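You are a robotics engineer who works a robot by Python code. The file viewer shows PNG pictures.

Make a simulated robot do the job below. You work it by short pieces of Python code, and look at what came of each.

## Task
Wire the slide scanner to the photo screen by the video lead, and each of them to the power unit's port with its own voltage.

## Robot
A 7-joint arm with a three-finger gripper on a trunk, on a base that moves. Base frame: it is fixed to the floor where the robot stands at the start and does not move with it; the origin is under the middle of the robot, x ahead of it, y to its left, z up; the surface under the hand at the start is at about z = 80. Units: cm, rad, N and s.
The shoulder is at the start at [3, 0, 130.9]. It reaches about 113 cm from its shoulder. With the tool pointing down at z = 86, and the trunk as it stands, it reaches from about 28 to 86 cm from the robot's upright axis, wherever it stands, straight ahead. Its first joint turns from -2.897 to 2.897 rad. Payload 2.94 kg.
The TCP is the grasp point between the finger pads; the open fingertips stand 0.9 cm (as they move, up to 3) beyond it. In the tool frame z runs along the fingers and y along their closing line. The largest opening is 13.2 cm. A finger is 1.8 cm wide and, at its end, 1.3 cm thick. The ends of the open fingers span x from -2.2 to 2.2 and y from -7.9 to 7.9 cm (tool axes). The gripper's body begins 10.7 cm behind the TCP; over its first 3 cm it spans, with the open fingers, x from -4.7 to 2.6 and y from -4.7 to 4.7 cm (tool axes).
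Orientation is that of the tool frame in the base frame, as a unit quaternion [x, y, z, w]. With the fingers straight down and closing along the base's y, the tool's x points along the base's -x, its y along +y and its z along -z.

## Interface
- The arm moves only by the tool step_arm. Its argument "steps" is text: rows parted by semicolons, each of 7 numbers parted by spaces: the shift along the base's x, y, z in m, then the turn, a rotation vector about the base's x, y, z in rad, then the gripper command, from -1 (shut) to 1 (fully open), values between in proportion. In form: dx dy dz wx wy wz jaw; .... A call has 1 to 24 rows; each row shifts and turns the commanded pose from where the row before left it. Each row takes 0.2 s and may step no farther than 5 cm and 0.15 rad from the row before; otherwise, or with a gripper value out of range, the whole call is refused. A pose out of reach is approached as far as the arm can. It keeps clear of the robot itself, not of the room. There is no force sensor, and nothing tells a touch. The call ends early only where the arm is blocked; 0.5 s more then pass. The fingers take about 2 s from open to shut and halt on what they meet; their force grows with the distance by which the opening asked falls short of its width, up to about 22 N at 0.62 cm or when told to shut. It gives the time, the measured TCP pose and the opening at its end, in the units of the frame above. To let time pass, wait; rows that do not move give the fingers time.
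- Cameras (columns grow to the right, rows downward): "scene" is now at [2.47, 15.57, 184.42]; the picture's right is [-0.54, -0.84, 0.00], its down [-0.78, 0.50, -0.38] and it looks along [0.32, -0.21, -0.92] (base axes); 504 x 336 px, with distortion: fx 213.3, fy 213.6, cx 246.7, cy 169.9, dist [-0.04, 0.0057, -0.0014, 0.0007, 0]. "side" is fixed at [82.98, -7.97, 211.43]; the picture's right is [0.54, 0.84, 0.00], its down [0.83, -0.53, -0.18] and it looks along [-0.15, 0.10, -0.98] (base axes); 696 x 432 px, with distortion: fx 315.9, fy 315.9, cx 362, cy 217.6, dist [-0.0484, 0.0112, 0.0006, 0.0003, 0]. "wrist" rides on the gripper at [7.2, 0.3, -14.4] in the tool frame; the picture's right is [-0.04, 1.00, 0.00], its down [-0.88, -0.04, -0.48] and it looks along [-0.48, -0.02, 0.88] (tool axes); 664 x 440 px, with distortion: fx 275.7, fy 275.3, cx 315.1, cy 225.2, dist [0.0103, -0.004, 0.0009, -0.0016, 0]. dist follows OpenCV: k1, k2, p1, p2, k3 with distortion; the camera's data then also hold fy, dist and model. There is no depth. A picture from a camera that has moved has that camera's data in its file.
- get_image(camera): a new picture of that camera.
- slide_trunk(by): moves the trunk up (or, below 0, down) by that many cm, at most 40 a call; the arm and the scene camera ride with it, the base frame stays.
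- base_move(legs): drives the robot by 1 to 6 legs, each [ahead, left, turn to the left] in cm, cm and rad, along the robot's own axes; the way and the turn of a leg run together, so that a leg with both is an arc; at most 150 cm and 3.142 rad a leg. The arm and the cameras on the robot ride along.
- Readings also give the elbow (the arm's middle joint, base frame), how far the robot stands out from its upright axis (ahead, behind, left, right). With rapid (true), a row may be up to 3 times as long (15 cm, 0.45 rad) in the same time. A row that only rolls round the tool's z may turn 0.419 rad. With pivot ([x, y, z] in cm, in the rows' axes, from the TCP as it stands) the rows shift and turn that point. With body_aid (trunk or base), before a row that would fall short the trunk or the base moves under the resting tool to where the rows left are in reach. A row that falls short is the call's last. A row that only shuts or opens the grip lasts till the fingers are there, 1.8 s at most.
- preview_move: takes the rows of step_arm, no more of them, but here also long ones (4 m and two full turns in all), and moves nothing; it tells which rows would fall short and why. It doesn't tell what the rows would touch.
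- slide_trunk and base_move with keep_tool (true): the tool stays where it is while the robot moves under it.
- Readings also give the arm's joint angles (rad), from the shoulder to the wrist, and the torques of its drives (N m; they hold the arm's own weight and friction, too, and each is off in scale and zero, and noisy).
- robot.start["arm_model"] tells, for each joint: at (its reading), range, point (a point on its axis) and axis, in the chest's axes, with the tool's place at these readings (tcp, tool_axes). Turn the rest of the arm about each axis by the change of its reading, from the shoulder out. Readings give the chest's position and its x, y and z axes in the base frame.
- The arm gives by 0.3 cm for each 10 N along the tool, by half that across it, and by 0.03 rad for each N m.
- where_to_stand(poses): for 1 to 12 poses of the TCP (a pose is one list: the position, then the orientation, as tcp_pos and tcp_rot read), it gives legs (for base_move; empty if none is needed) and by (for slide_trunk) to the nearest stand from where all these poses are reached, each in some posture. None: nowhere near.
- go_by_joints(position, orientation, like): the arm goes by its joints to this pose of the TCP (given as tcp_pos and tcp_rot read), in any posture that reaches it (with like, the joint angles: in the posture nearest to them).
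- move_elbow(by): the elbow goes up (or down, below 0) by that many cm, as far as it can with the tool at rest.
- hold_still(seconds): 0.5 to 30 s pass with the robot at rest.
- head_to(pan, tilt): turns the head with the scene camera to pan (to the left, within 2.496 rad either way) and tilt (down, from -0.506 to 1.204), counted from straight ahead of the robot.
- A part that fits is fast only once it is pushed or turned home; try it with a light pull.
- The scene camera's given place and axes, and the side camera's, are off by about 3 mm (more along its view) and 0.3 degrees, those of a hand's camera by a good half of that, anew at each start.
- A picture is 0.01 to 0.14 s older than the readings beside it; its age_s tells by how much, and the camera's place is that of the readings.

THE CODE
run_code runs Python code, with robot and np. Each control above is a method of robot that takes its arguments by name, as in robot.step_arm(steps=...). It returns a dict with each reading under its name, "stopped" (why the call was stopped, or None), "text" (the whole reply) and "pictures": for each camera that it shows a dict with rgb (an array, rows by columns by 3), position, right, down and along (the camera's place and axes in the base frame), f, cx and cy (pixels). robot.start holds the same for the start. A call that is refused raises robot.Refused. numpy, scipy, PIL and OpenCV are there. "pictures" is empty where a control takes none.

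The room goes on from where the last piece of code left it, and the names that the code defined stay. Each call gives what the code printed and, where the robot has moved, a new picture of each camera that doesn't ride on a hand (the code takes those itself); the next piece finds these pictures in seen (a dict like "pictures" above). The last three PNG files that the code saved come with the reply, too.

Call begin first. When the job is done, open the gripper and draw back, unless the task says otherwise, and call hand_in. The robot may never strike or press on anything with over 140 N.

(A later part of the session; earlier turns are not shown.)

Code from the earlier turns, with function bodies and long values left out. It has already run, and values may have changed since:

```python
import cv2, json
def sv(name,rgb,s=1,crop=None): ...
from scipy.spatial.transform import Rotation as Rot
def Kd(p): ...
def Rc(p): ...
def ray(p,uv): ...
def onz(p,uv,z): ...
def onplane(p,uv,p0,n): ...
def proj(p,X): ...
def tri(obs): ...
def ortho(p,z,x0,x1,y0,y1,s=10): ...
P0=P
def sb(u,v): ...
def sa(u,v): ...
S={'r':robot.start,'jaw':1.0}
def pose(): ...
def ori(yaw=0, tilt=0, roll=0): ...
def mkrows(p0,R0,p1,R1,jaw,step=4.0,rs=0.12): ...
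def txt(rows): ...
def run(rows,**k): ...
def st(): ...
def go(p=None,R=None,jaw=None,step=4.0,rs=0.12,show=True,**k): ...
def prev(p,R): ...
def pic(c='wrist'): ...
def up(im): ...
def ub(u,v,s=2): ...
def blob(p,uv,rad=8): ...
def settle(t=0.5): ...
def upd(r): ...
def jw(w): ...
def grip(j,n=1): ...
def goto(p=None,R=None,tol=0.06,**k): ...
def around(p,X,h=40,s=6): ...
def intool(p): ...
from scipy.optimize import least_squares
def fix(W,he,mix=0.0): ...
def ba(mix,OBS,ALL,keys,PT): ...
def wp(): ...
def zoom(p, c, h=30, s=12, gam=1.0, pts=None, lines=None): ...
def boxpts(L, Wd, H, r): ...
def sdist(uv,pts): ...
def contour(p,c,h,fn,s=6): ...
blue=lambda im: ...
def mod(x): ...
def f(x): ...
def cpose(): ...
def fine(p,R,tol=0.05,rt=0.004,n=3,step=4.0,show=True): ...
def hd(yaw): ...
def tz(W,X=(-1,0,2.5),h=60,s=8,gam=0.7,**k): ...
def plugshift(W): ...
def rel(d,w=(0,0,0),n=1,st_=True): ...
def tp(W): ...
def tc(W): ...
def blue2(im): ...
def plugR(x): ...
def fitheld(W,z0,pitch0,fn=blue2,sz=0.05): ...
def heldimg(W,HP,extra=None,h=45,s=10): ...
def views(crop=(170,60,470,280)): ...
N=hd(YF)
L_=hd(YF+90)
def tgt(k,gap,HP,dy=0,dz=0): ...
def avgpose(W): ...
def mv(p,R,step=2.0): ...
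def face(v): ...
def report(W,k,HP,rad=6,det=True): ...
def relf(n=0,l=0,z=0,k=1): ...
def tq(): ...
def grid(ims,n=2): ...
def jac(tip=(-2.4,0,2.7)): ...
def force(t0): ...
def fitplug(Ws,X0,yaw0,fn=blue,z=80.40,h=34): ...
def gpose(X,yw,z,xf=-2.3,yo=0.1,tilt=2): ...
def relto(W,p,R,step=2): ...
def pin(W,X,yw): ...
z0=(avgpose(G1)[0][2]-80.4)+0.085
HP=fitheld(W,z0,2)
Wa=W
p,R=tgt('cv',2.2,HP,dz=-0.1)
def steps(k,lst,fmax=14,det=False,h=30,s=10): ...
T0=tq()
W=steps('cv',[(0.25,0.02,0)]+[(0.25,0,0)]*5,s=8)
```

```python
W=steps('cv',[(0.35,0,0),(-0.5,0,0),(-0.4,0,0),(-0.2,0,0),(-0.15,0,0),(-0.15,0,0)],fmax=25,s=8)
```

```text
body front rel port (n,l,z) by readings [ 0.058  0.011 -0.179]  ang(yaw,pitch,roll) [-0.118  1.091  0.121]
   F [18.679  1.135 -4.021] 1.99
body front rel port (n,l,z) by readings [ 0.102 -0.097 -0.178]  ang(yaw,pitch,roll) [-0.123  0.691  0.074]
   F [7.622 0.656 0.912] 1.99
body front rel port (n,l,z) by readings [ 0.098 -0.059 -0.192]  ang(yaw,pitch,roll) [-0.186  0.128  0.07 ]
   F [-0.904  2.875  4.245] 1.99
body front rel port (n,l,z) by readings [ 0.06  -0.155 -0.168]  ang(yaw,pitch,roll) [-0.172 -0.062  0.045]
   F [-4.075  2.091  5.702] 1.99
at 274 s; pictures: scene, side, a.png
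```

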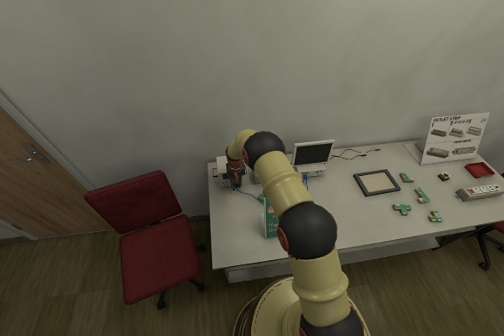

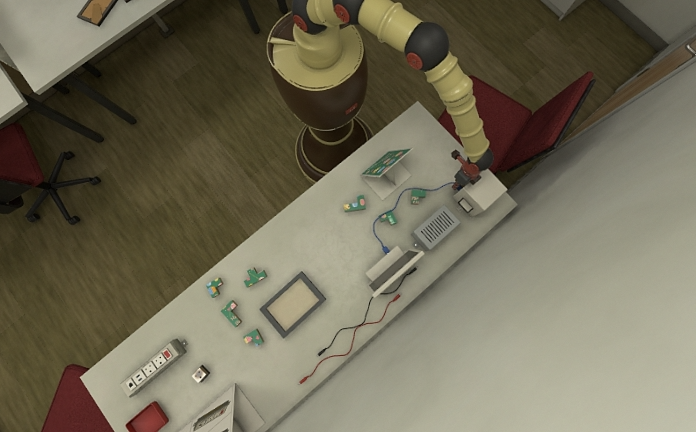

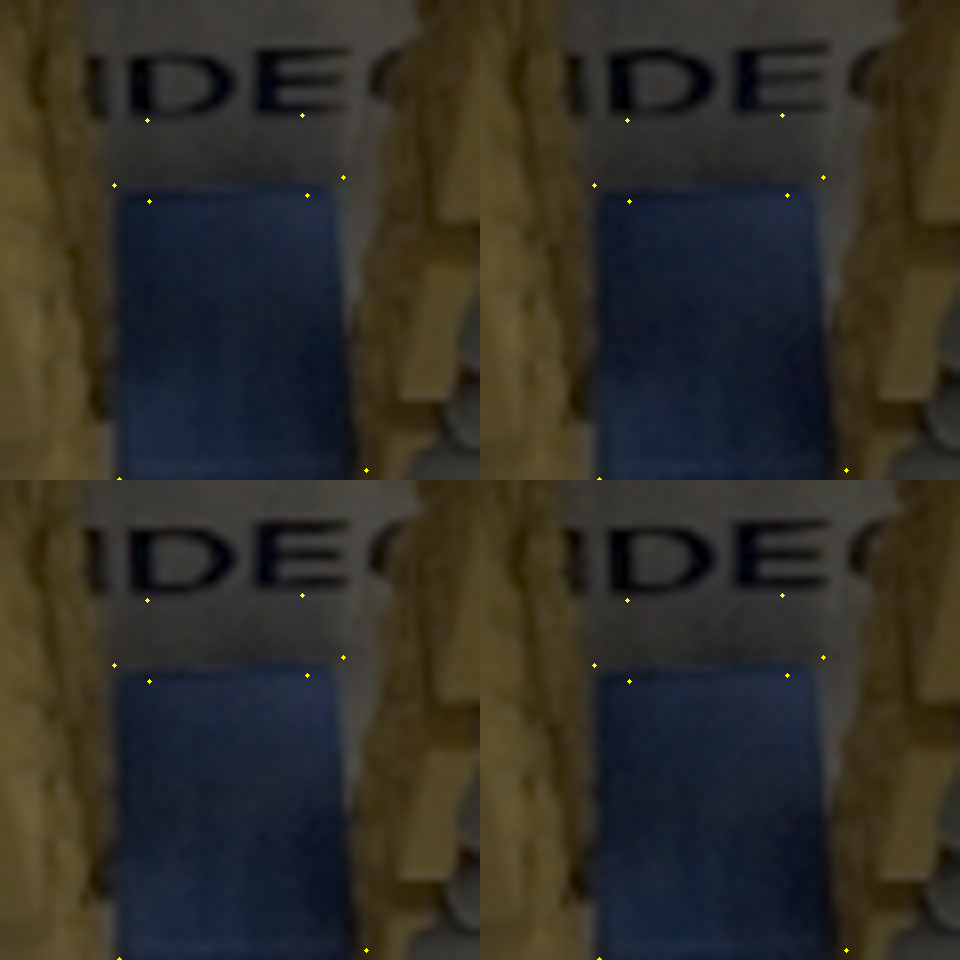

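```python
relf(0.25,0,-0.1,1)
grip(jw(4.0),2)
relf(-0.4,0,0,1); relf(-1.5,0,5,3)
go([66,44,93],ori(8,5)); grip(1,1); Wa=wp()
go([66,44,115],ori(8,0))
sv('a.png',up(Wa['rgb']),2)
q=lambda R:list(R.as_quat())
for p_,R_ in [([99.7,-36,83],ori(-86,0)),([104.8,-47.5,83],ori(-86,0)),([104.8,-47.5,83],ori(-86,0,15))]:
    print(robot.where_to_stand(poses=[p_+q(R_)])['text'])
```

```text
width 4.04
t 280.2 tcp [66.12 44.15 92.69] yaw/tilt/roll [7.824 5.199 0.449] w 4.04 q [-0.215, 0.579, 0.618, 1.351, -0.024, 0.496, 0.244] elbow [38.11, 33.92, 151.81] base [3.14, 21.61, 0.151] trunk [-35.2, 18.8]
width 13.19
t 284.1 tcp [ 66.23  44.01 114.91] yaw/tilt/roll [8.147 0.351 0.09 ] w 13.19 q [-0.208, 0.361, 0.44, 1.372, 0.002, 0.956, 0.209] elbow [31.33, 30.87, 162.31] base [3.14, 21.61, 0.151] trunk [-35.2, 18.8]
legs: [[7.5, -60.0, 0.0]]
by: -10.0
legs: [[7.5, -67.5, 0.0]]
by: -10.0
legs: [[7.5, -75.0, 0.0]]
by: -10.0
at 284 s; pictures: scene, side, a.png
```

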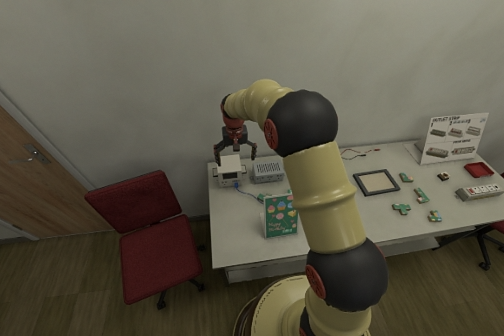

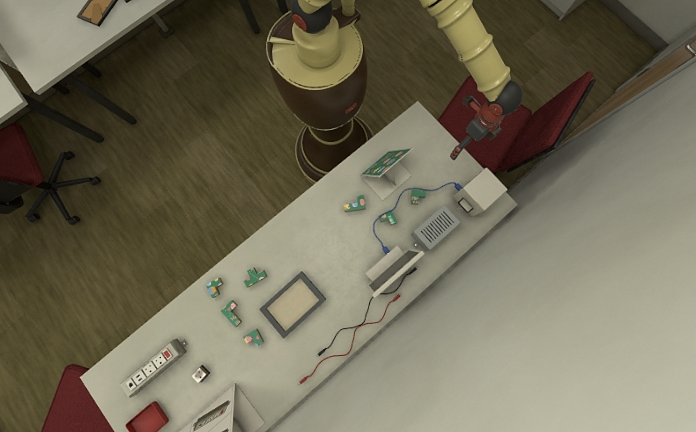

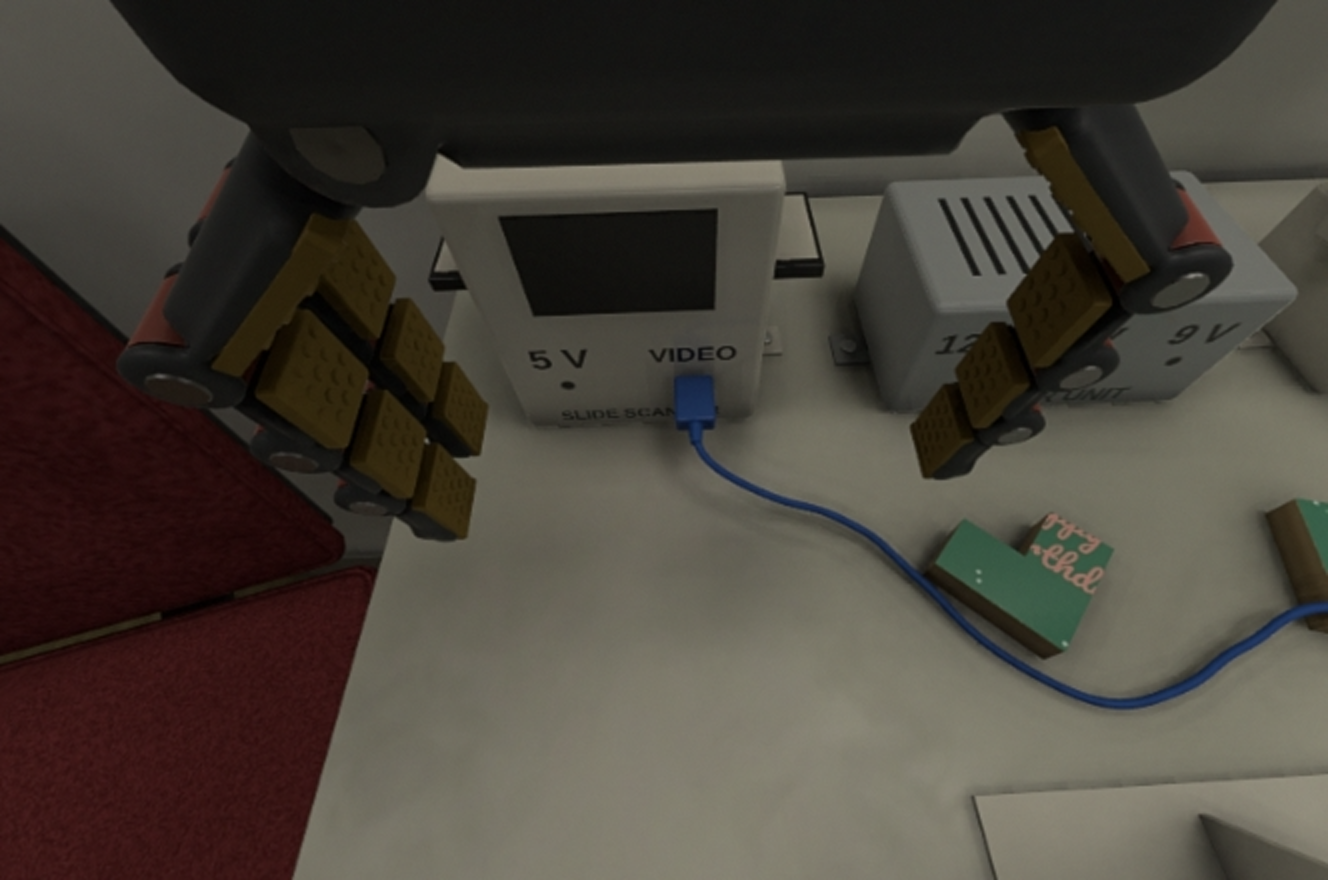

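```python
b=pic('side')
sv('a.png',ortho(b,0,-90,90,-160,80,5))
p=P0['side']
o,v=ray(p,(258,72)); t=-(o[:2]@v[:2])/(v[:2]@v[:2]); c=o+v*t; print(c)
for uv in [(209,60),(304,78),(320,100),(215,85)]: X_=onz(p,uv,c[2]); print(X_,np.hypot(*X_[:2]))
upd(robot.head_to(pan=-1.0,tilt=1.1)); a=pic('scene'); sv('b.png',a['rgb'],2.5)
```

```text
[ -0.068  -0.784 107.27 ]
[-14.978 -13.938 107.27 ] 20.45971460642556
[ 11.533  12.317 107.27 ] 16.873907595829927
[ 22.449  12.662 107.27 ] 25.773325089991896
[ -4.207 -16.809 107.27 ] 17.327086205784422
at 286 s; pictures: scene, side, a.png, b.png
```

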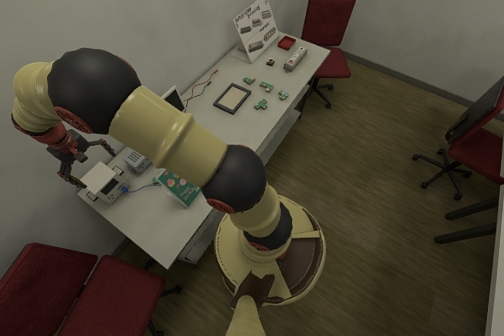

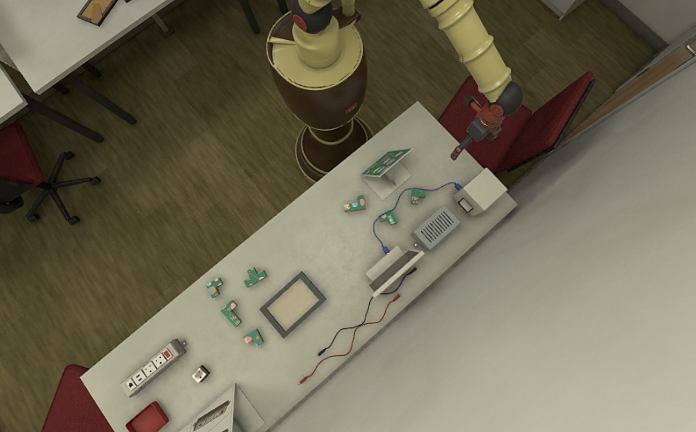

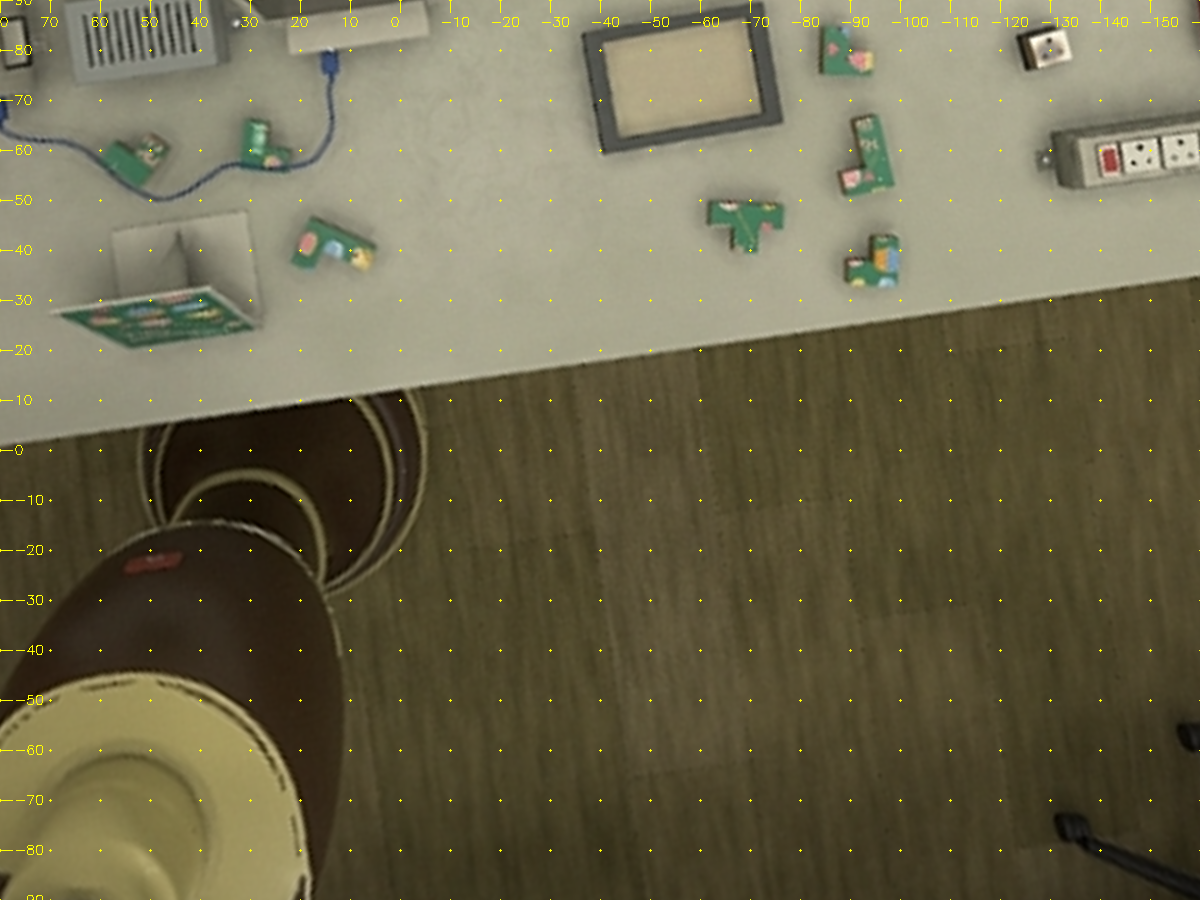

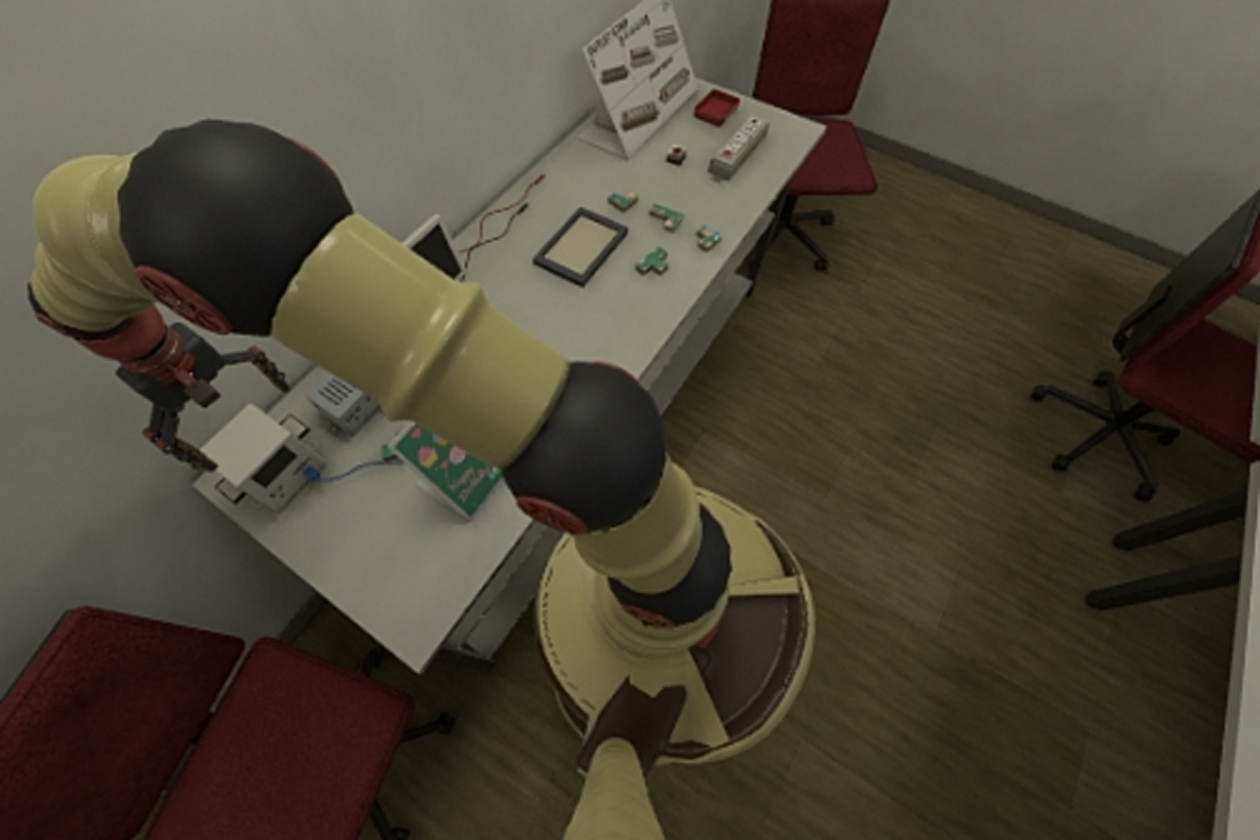

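```python
def base_to(n,l,head=np.radians(8.1)):
    x,y,h=S['r']['robot x, y, heading']; t=(N*n+L_*l)[:2]-[x,y]
    a=t@[np.cos(h),np.sin(h)]; s_=t@[-np.sin(h),np.cos(h)]
    r=upd(robot.base_move(legs=[[float(a),float(s_),0.0]])); st()
    x,y,h=S['r']['robot x, y, heading']; print('base n,l',face(np.array([x,y,0]))[:2],h)
go([66,30,116],ori(8,0))
base_to(6.5,-54)
base_to(11.5,-54)
upd(robot.head_to(pan=0.0,tilt=0.8))
upd(robot.slide_trunk(by=-16,keep_tool=True)); st()
W=wp(); sv('a.png',up(W['rgb']),2)
```

```text
t 287.0 tcp [ 65.73  29.96 116.05] yaw/tilt/roll [8.261 0.131 0.22 ] w 13.19 q [0.012, 0.262, 0.468, 1.473, 0.009, 0.932, -0.014] elbow [30.08, 24.94, 164.26] base [3.14, 21.61, 0.151] trunk [-35.2, 18.8]
t 291.0 tcp [ 76.71 -46.15 115.93] yaw/tilt/roll [7.91  0.032 0.457] w 13.19 q [0.01, 0.262, 0.468, 1.473, 0.007, 0.932, -0.005] elbow [40.47, -51.14, 164.22] base [13.99, -54.87, 0.15] trunk [-35.1, 18.9]
base n,l [  6.119 -56.294] 0.15
t 292.8 tcp [ 81.63 -42.92 116.03] yaw/tilt/roll [8.025 0.13  0.221] w 13.19 q [0.01, 0.26, 0.468, 1.475, 0.005, 0.932, -0.003] elbow [45.46, -48.53, 164.22] base [19.06, -52.06, 0.151] trunk [-35.1, 18.9]
base n,l [ 11.535 -54.226] 0.151
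t 297.7 tcp [ 81.65 -42.93 116.03] yaw/tilt/roll [8.025 0.245 0.212] w 13.19 q [0.01, 0.176, 0.367, 1.34, 0.005, 1.25, -0.002] elbow [40.91, -48.76, 152.31] base [19.04, -52.07, 0.151] trunk [-19.1, 34.9]
at 298 s; pictures: scene, side, a.png
```

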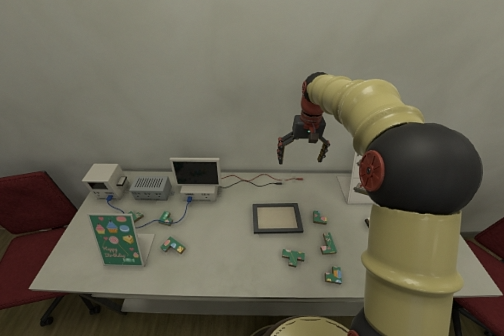

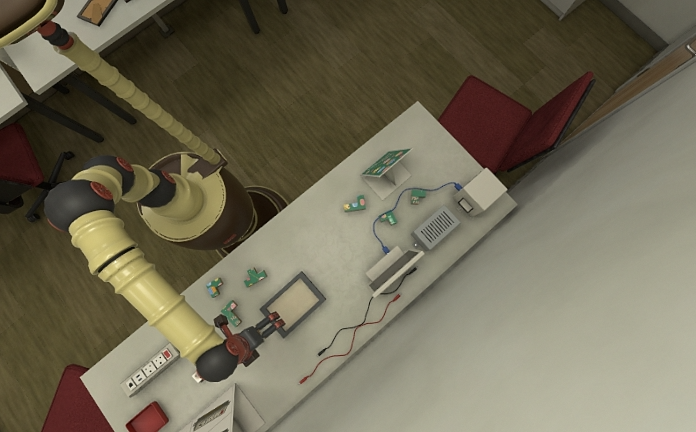

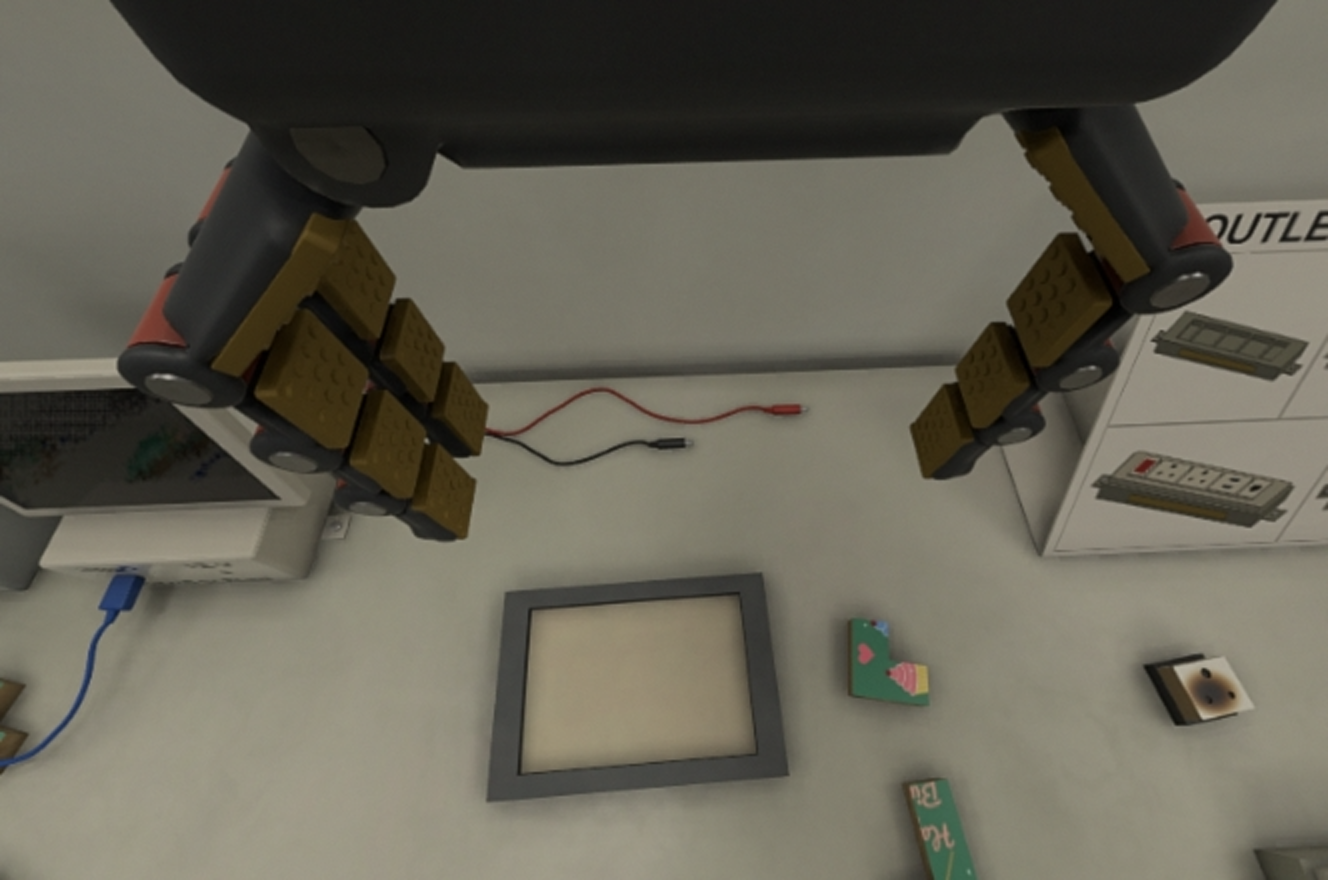

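```python
K0=W
go([96,-43,89],ori(8,20)); settle(); K1=wp()
go([95,-23,90],ori(8,20)); settle(); K2=wp()
sv('a.png',up(K1['rgb']),2); sv('b.png',up(K2['rgb']),2)
```

```text
t 299.8 tcp [ 96.2  -42.95  89.21] yaw/tilt/roll [ 7.769 19.499 -0.171] w 13.19 q [0.037, 0.476, 0.585, 1.26, 0.01, 0.473, -0.031] elbow [53.61, -47.8, 139.97] base [19.04, -52.07, 0.151] trunk [-19.1, 34.9]
t 301.8 tcp [ 94.65 -23.04  89.95] yaw/tilt/roll [ 8.054 20.102  0.087] w 13.19 q [-0.251, 0.564, 0.538, 1.15, -0.164, 0.552, 0.386] elbow [53.24, -38.29, 138.37] base [19.04, -52.07, 0.151] trunk [-19.1, 34.9]
at 302 s; pictures: scene, side, a.png, b.png
```

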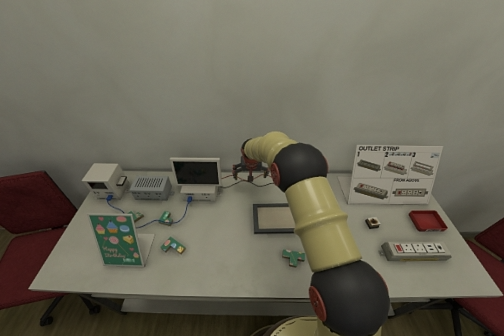

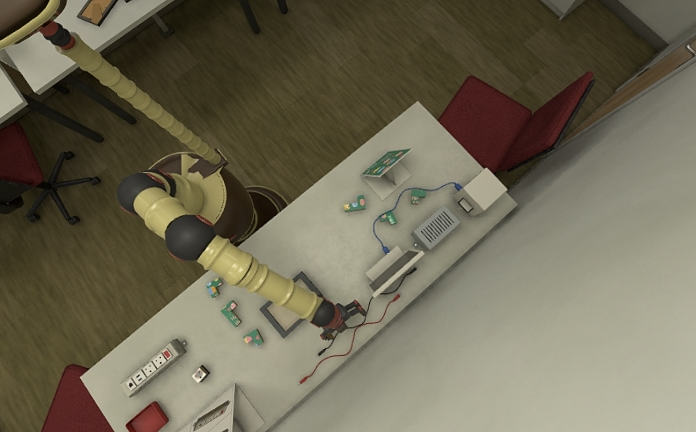

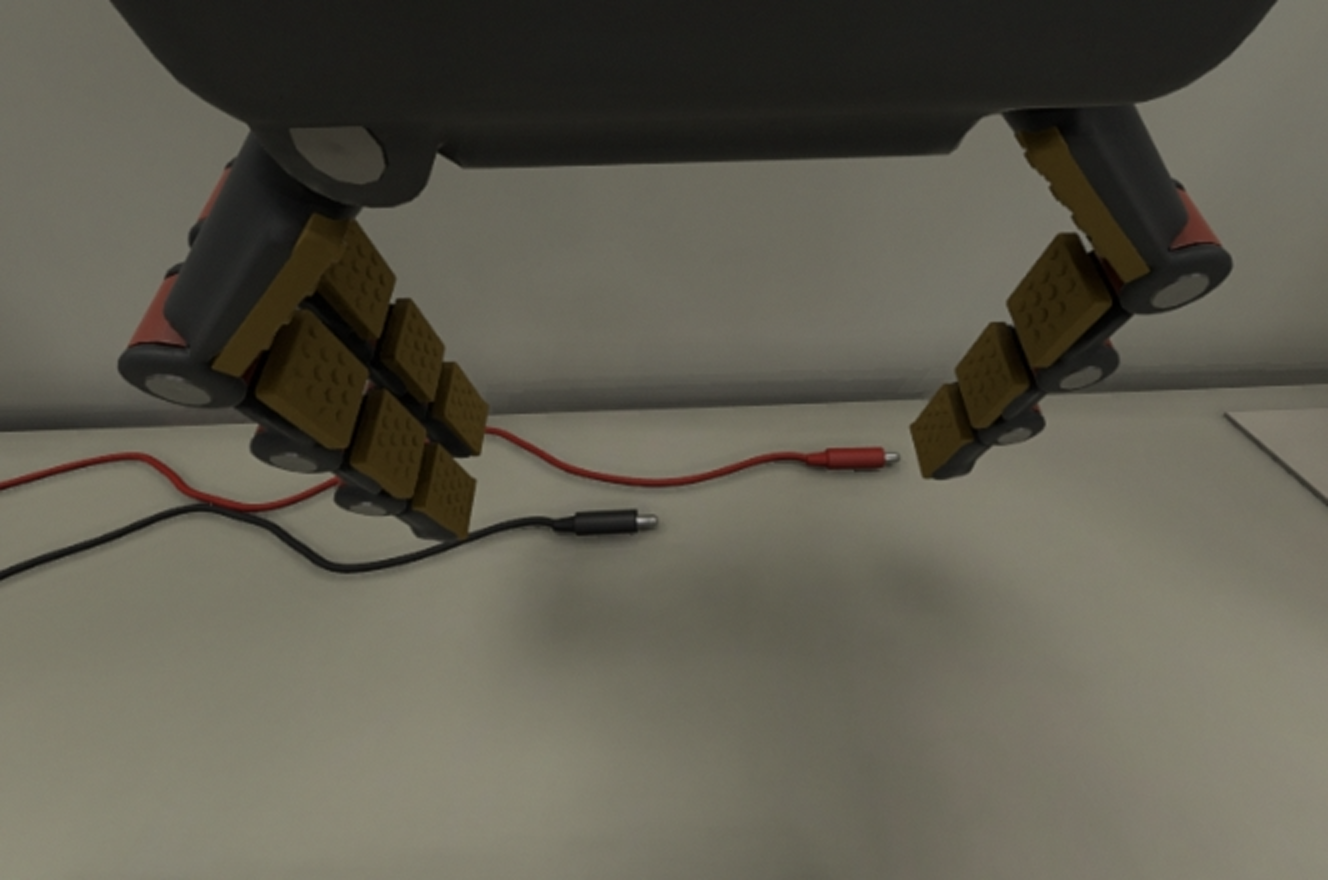

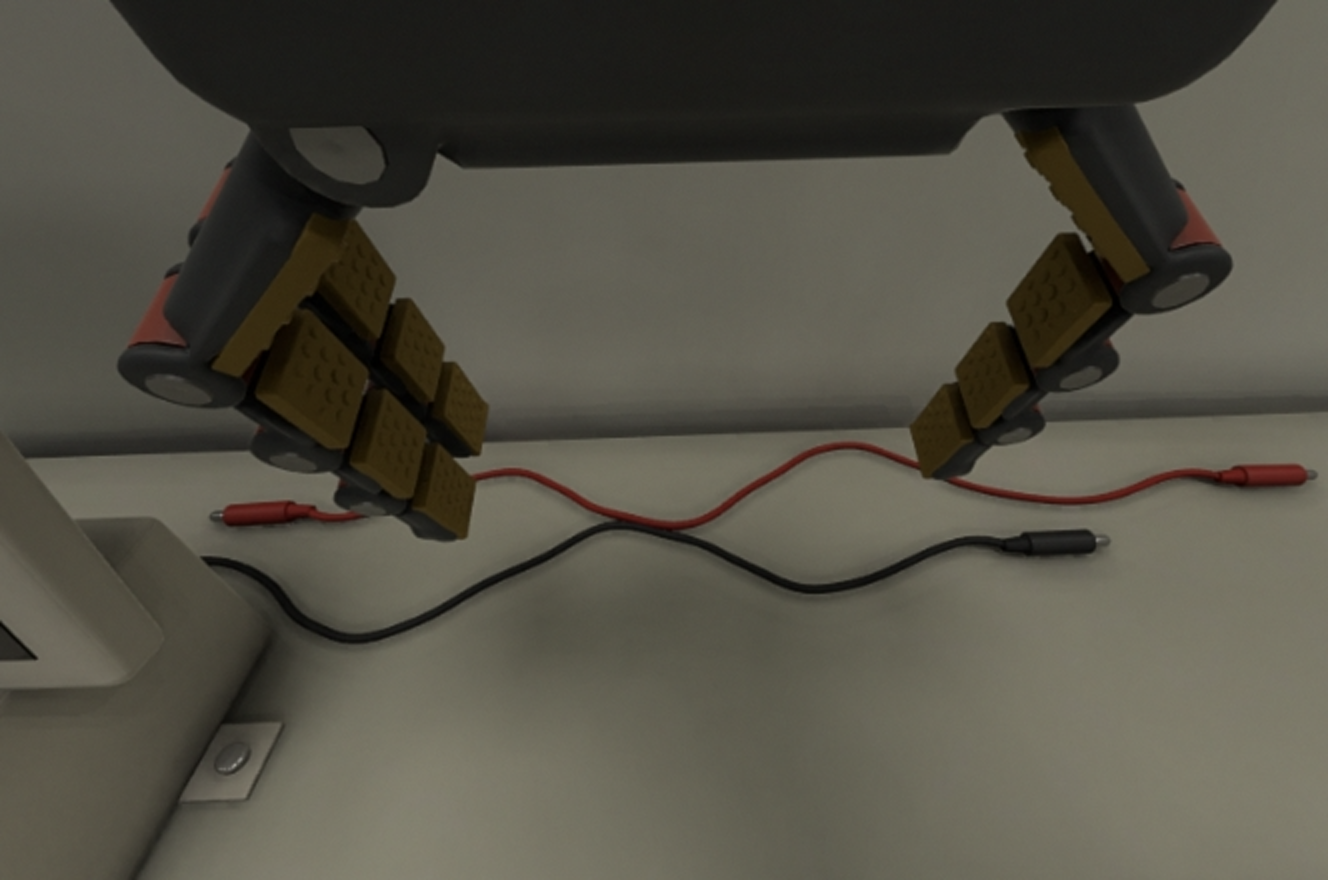

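```python
for nm,a_,b_ in [('blk tip',(658,521),(1110,541)),('blk front',(637,521),(1092,541)),('blk rear',(576,523),(1027,543)),('red tip',(900,457),(1317,474)),('red front',(884,457),(1302,474)),('red rear',(828,459),(1240,475))]:
    print(nm,tri([(K1,ub(*a_)),(K2,ub(*b_))]))
for uv in [(500,413),(900,399),(1300,385),(20,431)]: print(face(onz(K1,ub(*uv),79.92)))
Z=[zoom(K1,ub(612,521),32,11,0.6),zoom(K1,ub(858,457),32,11,0.6)]
sv('a.png',np.hstack([z[0] for z in Z]))
```

```text
blk tip (array([ 99.966, -40.374,  80.714]), [0.084, 0.084])
blk front (array([ 99.745, -39.47 ,  80.892]), [0.083, 0.083])
blk rear (array([ 99.467, -36.736,  80.786]), [0.089, 0.089])
red tip (array([104.955, -51.816,  80.821]), [0.079, 0.079])
red front (array([104.798, -50.998,  80.908]), [0.078, 0.078])
red rear (array([104.649, -48.283,  80.714]), [0.057, 0.057])
[102.44  -44.789  79.92 ]
[102.356 -68.148  79.92 ]
[102.216 -91.866  79.92 ]
[102.362 -17.857  79.92 ]
at 302 s; pictures: a.png
```

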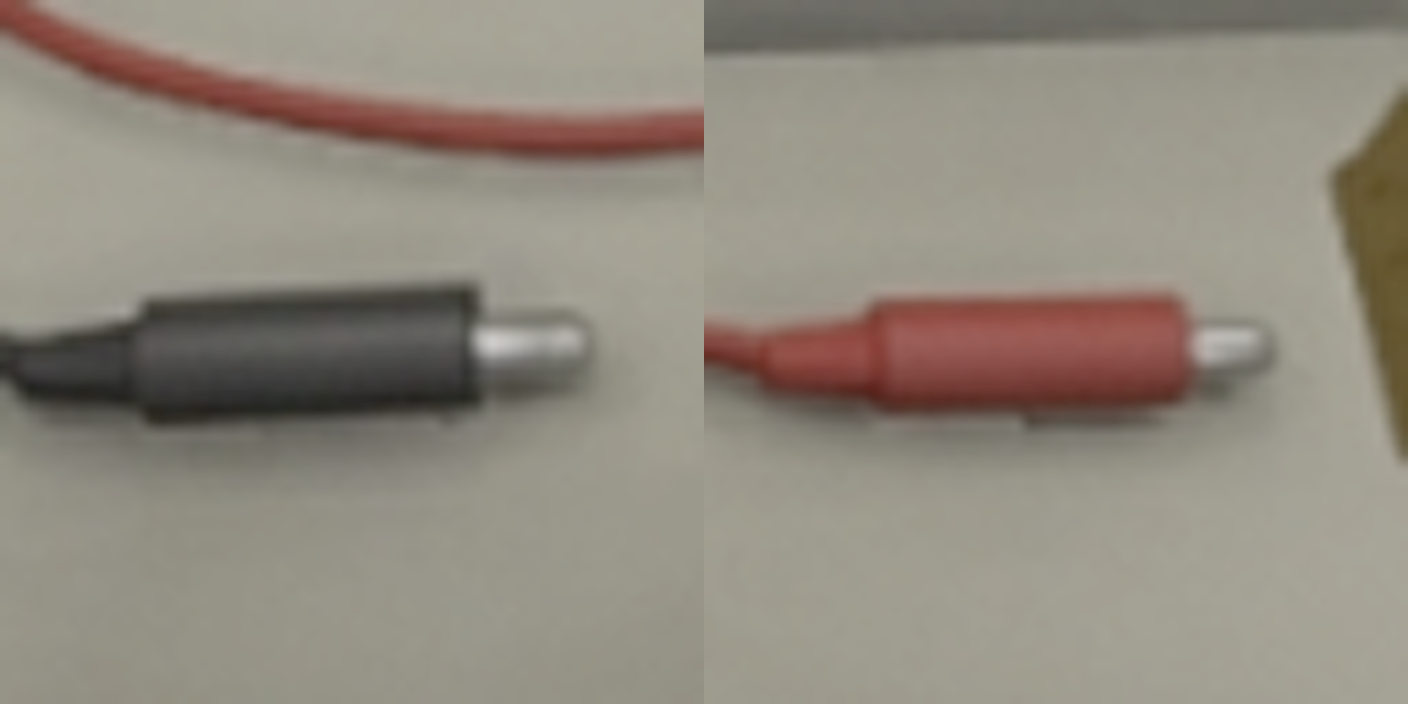

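```python
CY=np.array([[x_,0.5*np.cos(t),0.5*np.sin(t)] for x_ in (0,-2.8) for t in np.linspace(0,2*np.pi,32,endpoint=False)])
def fitcyl(Ws,X0,yaw0,fn,z=80.42,h=26,freez=False):
    cs=[contour(W,proj(W,np.array([X0[0],X0[1],z])-hd(yaw0)*1.2)[0],h,fn) for W in Ws]
    def g(y): return np.concatenate([sdist(proj(W,Rot.from_euler('z',y[2],degrees=True).apply(CY)+[y[0],y[1],y[3] if freez else z]),c) for W,c in zip(Ws,cs)])
    y=np.array([X0[0],X0[1],yaw0,z],float)
    for fs in (0.5,0.25): y=least_squares(g,y,loss='cauchy',f_scale=fs).x
    return np.array([y[0],y[1],y[3] if freez else z]),y[2],np.percentile(np.abs(g(y)),30)
def dark(im):
    g=im.mean(2); return g<0.62*np.percentile(g,80)
def red(im): return (im[...,1]/(im[...,0]+1))<0.68
def cylimg(W,X,yw,h=40,s=12):
    Rz=Rot.from_euler('z',yw,degrees=True)
    return zoom(W,proj(W,X-hd(yw)*1.0)[0],h,s,0.6,pts=np.vstack([Rz.apply(CY[::2]),hd(yw)*0.95])+X)[0]
XR,yR,_=fitcyl([K1],[105.1,-51,80.42],-86,red); print(XR,yR,_)
X,yw,_=fitcyl([K1],[100,-39.5,80.42],-85,dark); print(X,yw,_)
go([93,-35,93],ori(8,10)); grip(jw(3.0),1)
go([96,-37,91],ori(-86,2,5))
p,R=gpose(X,yw,87); prev(p-[0,0,4],R)
W=mv(p,R); st()
sv('a.png',up(W['rgb']),2); sv('b.png',cylimg(W,X,yw))
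```

```text
[105.412 -51.029  80.42 ] -82.66790070483859 0.2318727155177665
[100.169 -39.412  80.42 ] -73.41510764977708 0.7983993118851462
t 304.2 tcp [ 92.87 -35.12  93.17] yaw/tilt/roll [ 7.951 10.126  0.101] w 13.19 q [-0.08, 0.499, 0.497, 1.21, -0.019, 0.754, 0.103] elbow [52.87, -43.96, 141.25] base [19.04, -52.07, 0.151] trunk [-19.1, 34.9]
width 3.02
t 310.5 tcp [ 96.04 -37.15  90.82] yaw/tilt/roll [-86.022   2.03    4.715] w 3.02 q [-0.056, 0.665, 0.435, 1.044, -0.059, 0.915, 1.742] elbow [56.67, -44.2, 137.04] base [19.04, -52.07, 0.151] trunk [-19.1, 34.9]
every row is in reach
t 312.1 tcp [ 99.41 -37.2   86.98] yaw/tilt/roll [-73.648   2.132   0.021] w 3.02 q [-0.044, 0.883, 0.342, 0.853, -0.042, 1.052, 1.497] elbow [61.02, -43.79, 130.57] base [19.04, -52.07, 0.151] trunk [-19.1, 34.9]
at 312 s; pictures: scene, side, a.png, b.png
```

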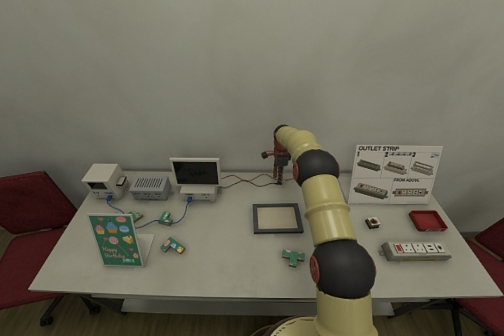

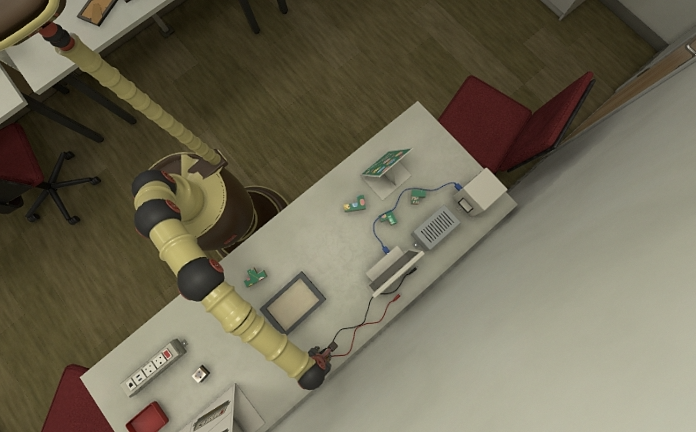

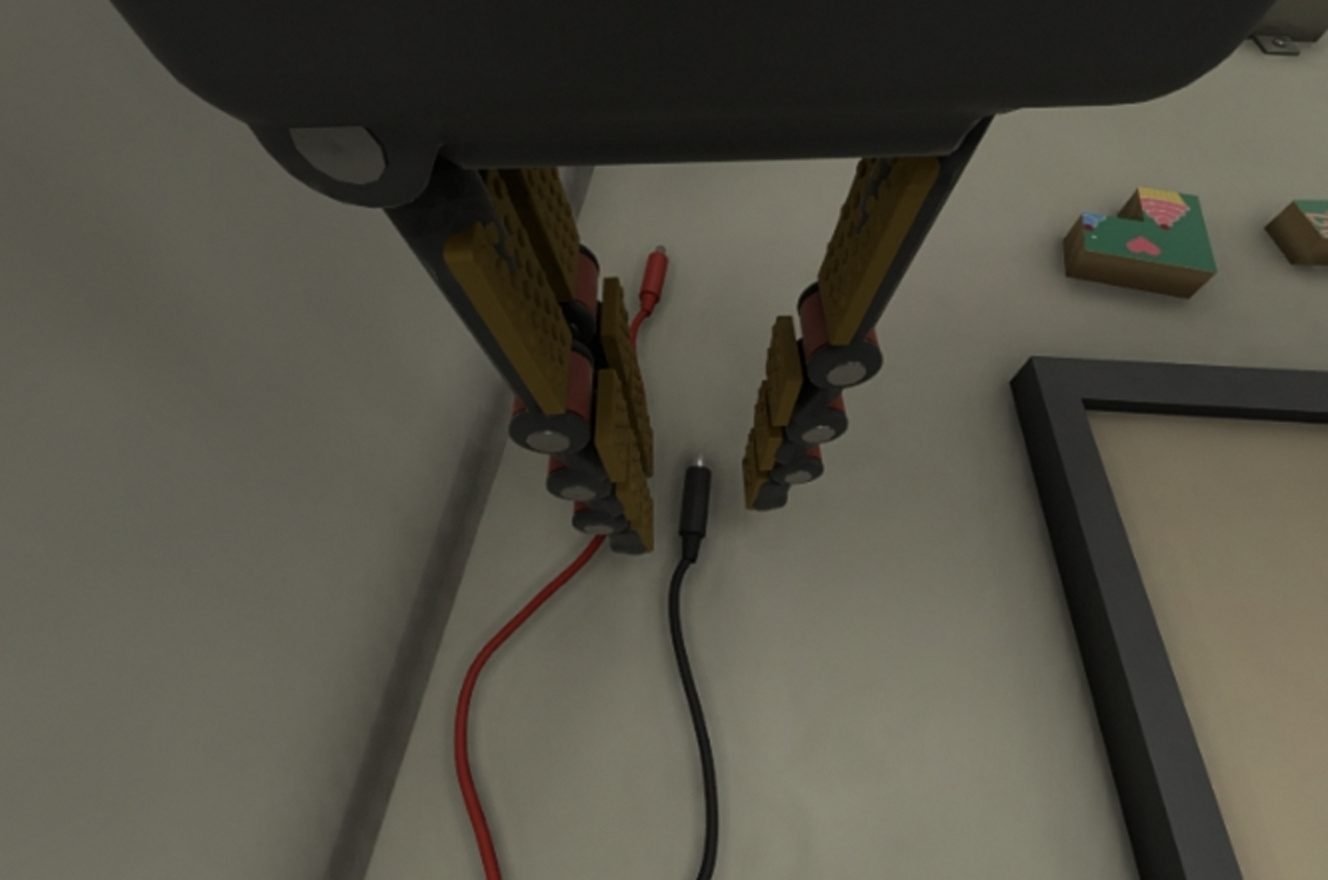

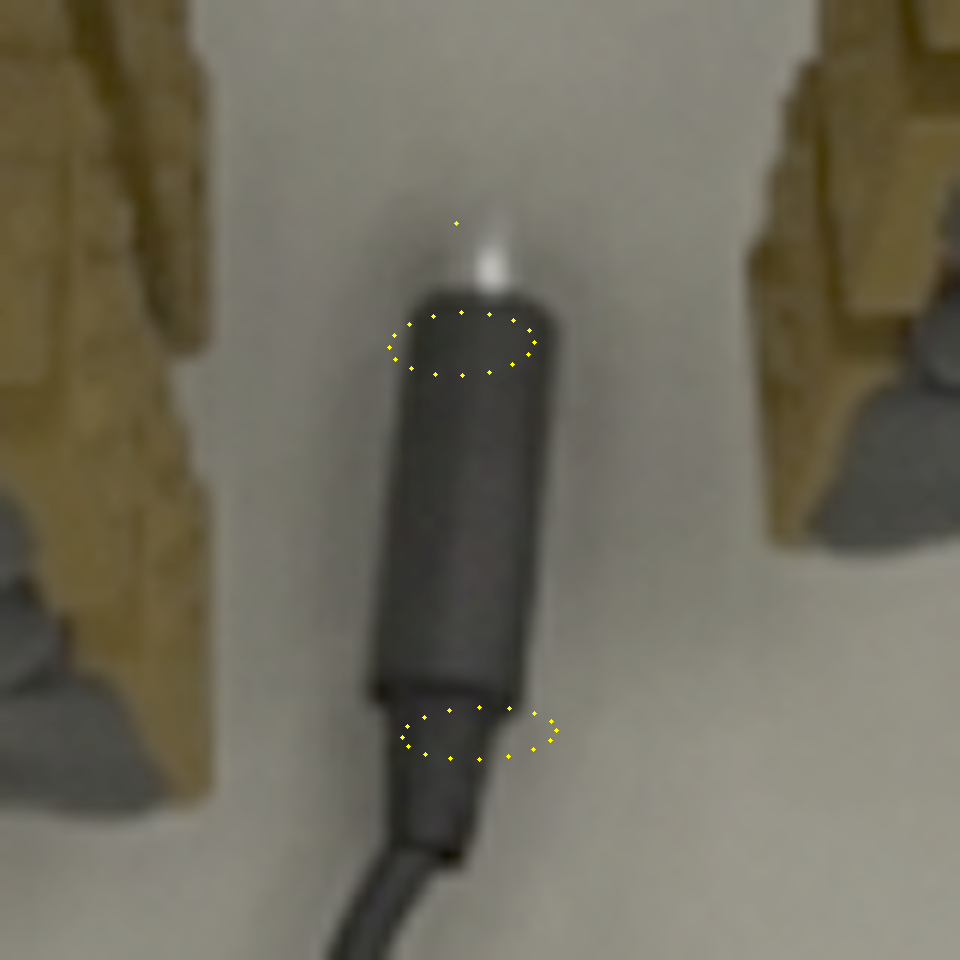

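```python
def contour(p,c,h,fn,s=6):
    u,v=int(round(c[0])),int(round(c[1]))
    im=cv2.resize(p['rgb'][v-h:v+h,u-h:u+h].astype(np.float32),None,fx=s,fy=s,interpolation=cv2.INTER_CUBIC)
    m=fn(im).astype(np.uint8); cs,_=cv2.findContours(m,cv2.RETR_EXTERNAL,cv2.CHAIN_APPROX_NONE)
    cs=[k for k in cs if cv2.contourArea(k)>400]
    cc=max(cs,key=lambda k:cv2.pointPolygonTest(k,(h*s,h*s),True)).reshape(-1,2)[::3].astype(float)
    return (cc+.5)/s-.5+[u-h,v-h]
def dark(im):
    g=cv2.GaussianBlur(im.mean(2),(0,0),2); H=g.shape[0]//2
    lo=np.percentile(g[H-20:H+20,H-20:H+20],20); hi=np.percentile(g,65); return g<(lo+hi)/2*0.9
def fitcyl(Ws,X0,yaw0,fn,z=80.42,h=30,freez=False):
    y=np.array([X0[0],X0[1],yaw0,z],float)
    c0=[contour(W,proj(W,np.array([X0[0],X0[1],z])-hd(yaw0)*1.2)[0],h,fn) for W in Ws]
    for fs in (1,0.5,0.25):
        cs=[]
        for W,c in zip(Ws,c0):
            P_=np.array([onz(W,k,z) for k in c])-[y[0],y[1],z]; a_=P_@hd(y[2]); l_=P_@hd(y[2]+90)
            cs.append(c[(a_>-2.4)&(a_<0.7)&(np.abs(l_)<1.0)])
        def g(y): return np.concatenate([sdist(proj(W,Rot.from_euler('z',y[2],degrees=True).apply(CY)+[y[0],y[1],y[3] if freez else z]),c) for W,c in zip(Ws,cs)])
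        y=least_squares(g,y,loss='cauchy',f_scale=fs).x
    return np.array([y[0],y[1],y[3] if freez else z]),y[2],np.median(np.abs(g(y)))
X,yw,res=fitcyl([W],[100.05,-39.55,80.42],-82,dark); print(X,yw,res); im1=cylimg(W,X,yw,30,10)
print(fitcyl([W,K1,K2],X,yw,dark,freez=True))
W=relto(W,*gpose(X,yw,84.5)); grip(jw(2.2),1); W=wp(); X,yw,res=fitcyl([W],X,yw,dark); pin(W,X,yw); T1=tq(); print(res)
sv('a.png',np.hstack([im1,cylimg(W,X,yw,30,10)])); sv('b.png',up(W['rgb']),2)
```

```text
[100.109 -39.63   80.42 ] -81.53119191467891 0.29800800459592636
(array([100.027, -39.624,  80.425]), np.float64(-81.991886463665), np.float64(0.8986992412656903))
width 2.25
plug in tool [-2.306  0.021  4.126] dyaw 0.12296395354266565 z 84.44999517942026
0.11853462578800145
at 315 s; pictures: scene, side, a.png, b.png
```

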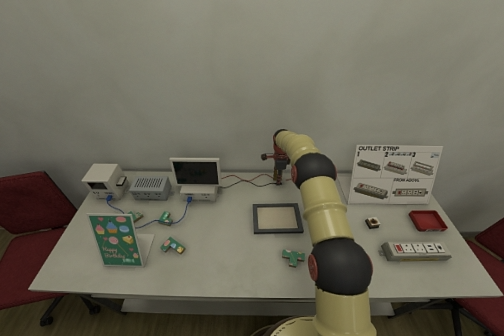

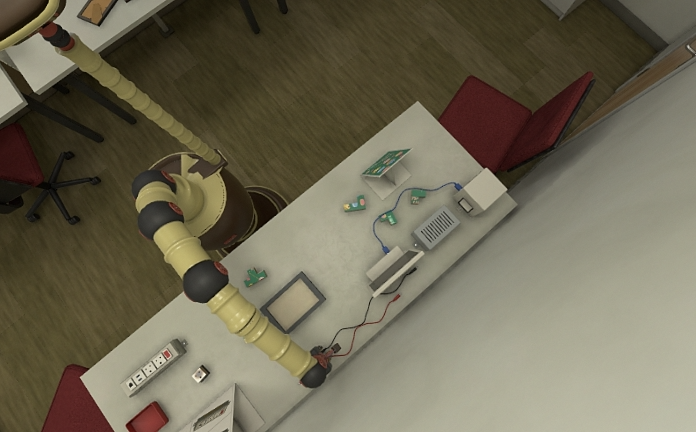

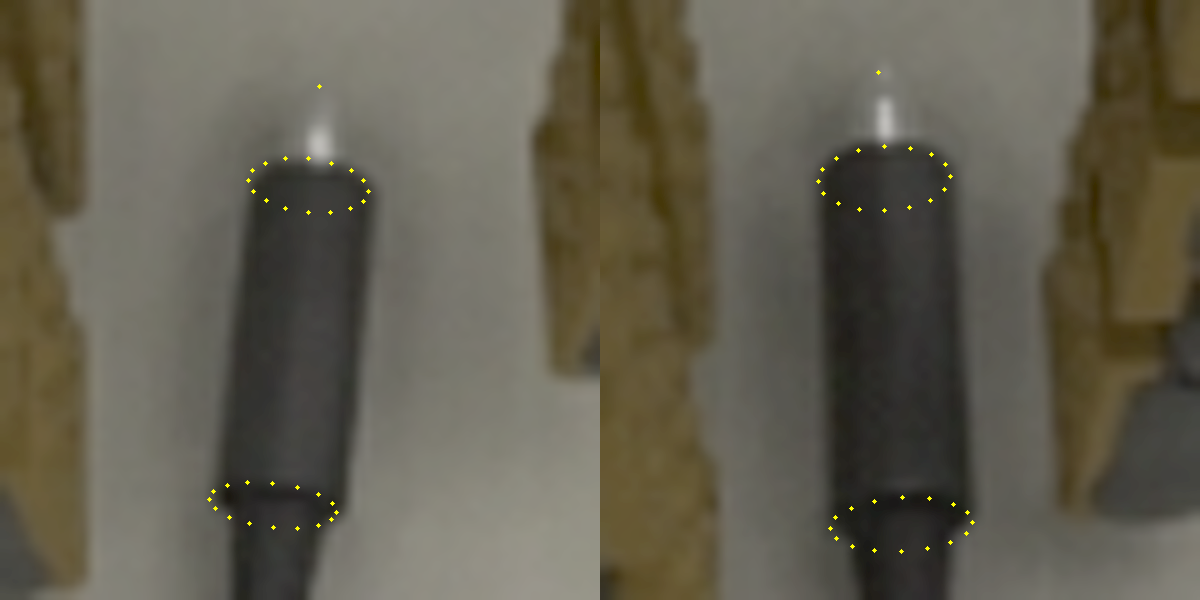

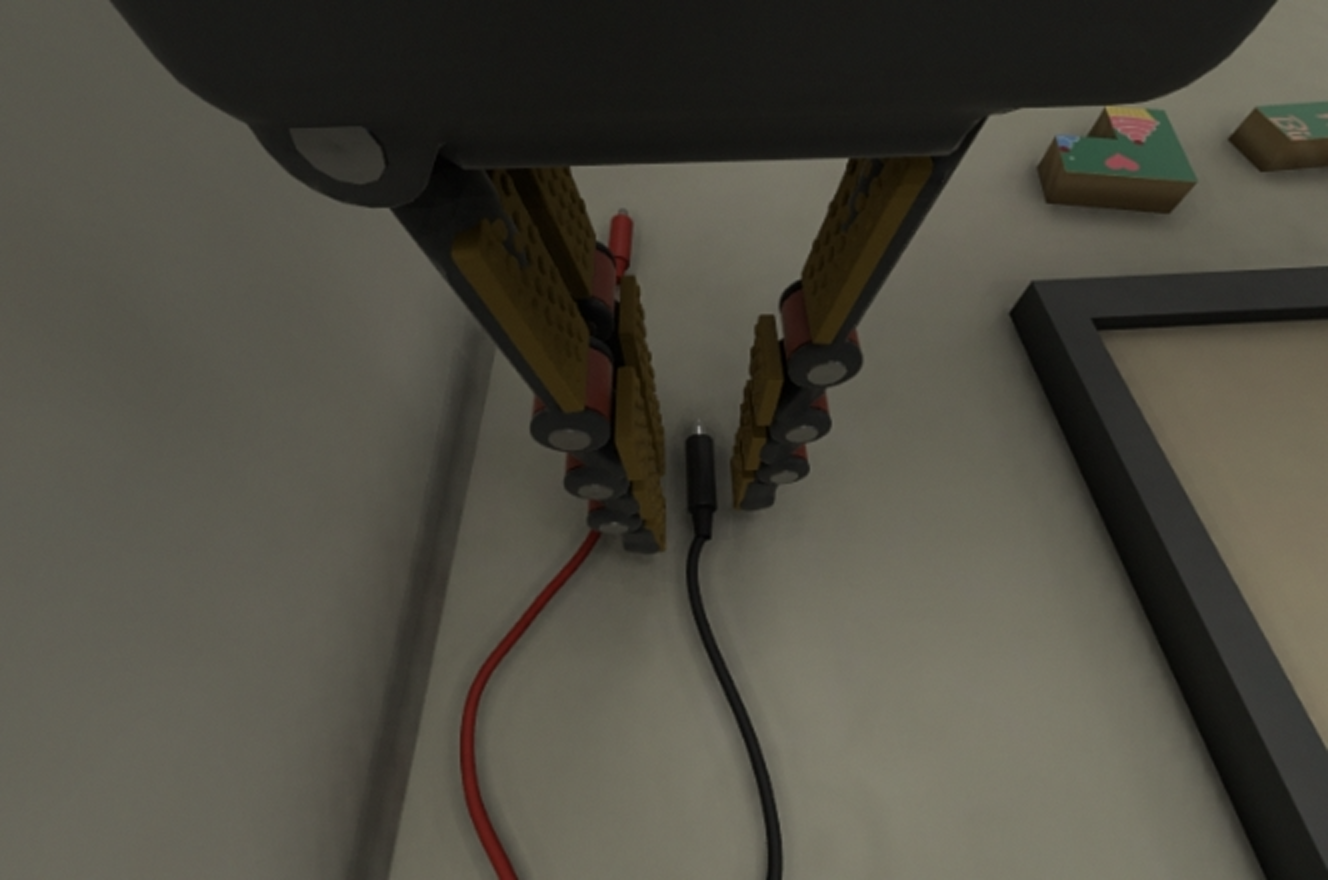

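```python
W=relto(W,*gpose(X,yw,83.1)); X,yw,res=fitcyl([W],X,yw,dark); pin(W,X,yw); print(force(T1))
W=relto(W,*gpose(X,yw,82.92)); X,yw,res=fitcyl([W],X,yw,dark); pin(W,X,yw); print(force(T1))
sv('a.png',cylimg(W,X,yw,45,10))
```

```text
plug in tool [-2.302  0.126  2.856] dyaw -0.7014119101715437 z 83.1540747167046
[-0.001  0.089 -0.005]
plug in tool [-2.144  0.125  2.643] dyaw 0.5209666359859284 z 83.02882423774618
[-0.273 -0.003 -0.619]
at 317 s; pictures: scene, side, a.png
```

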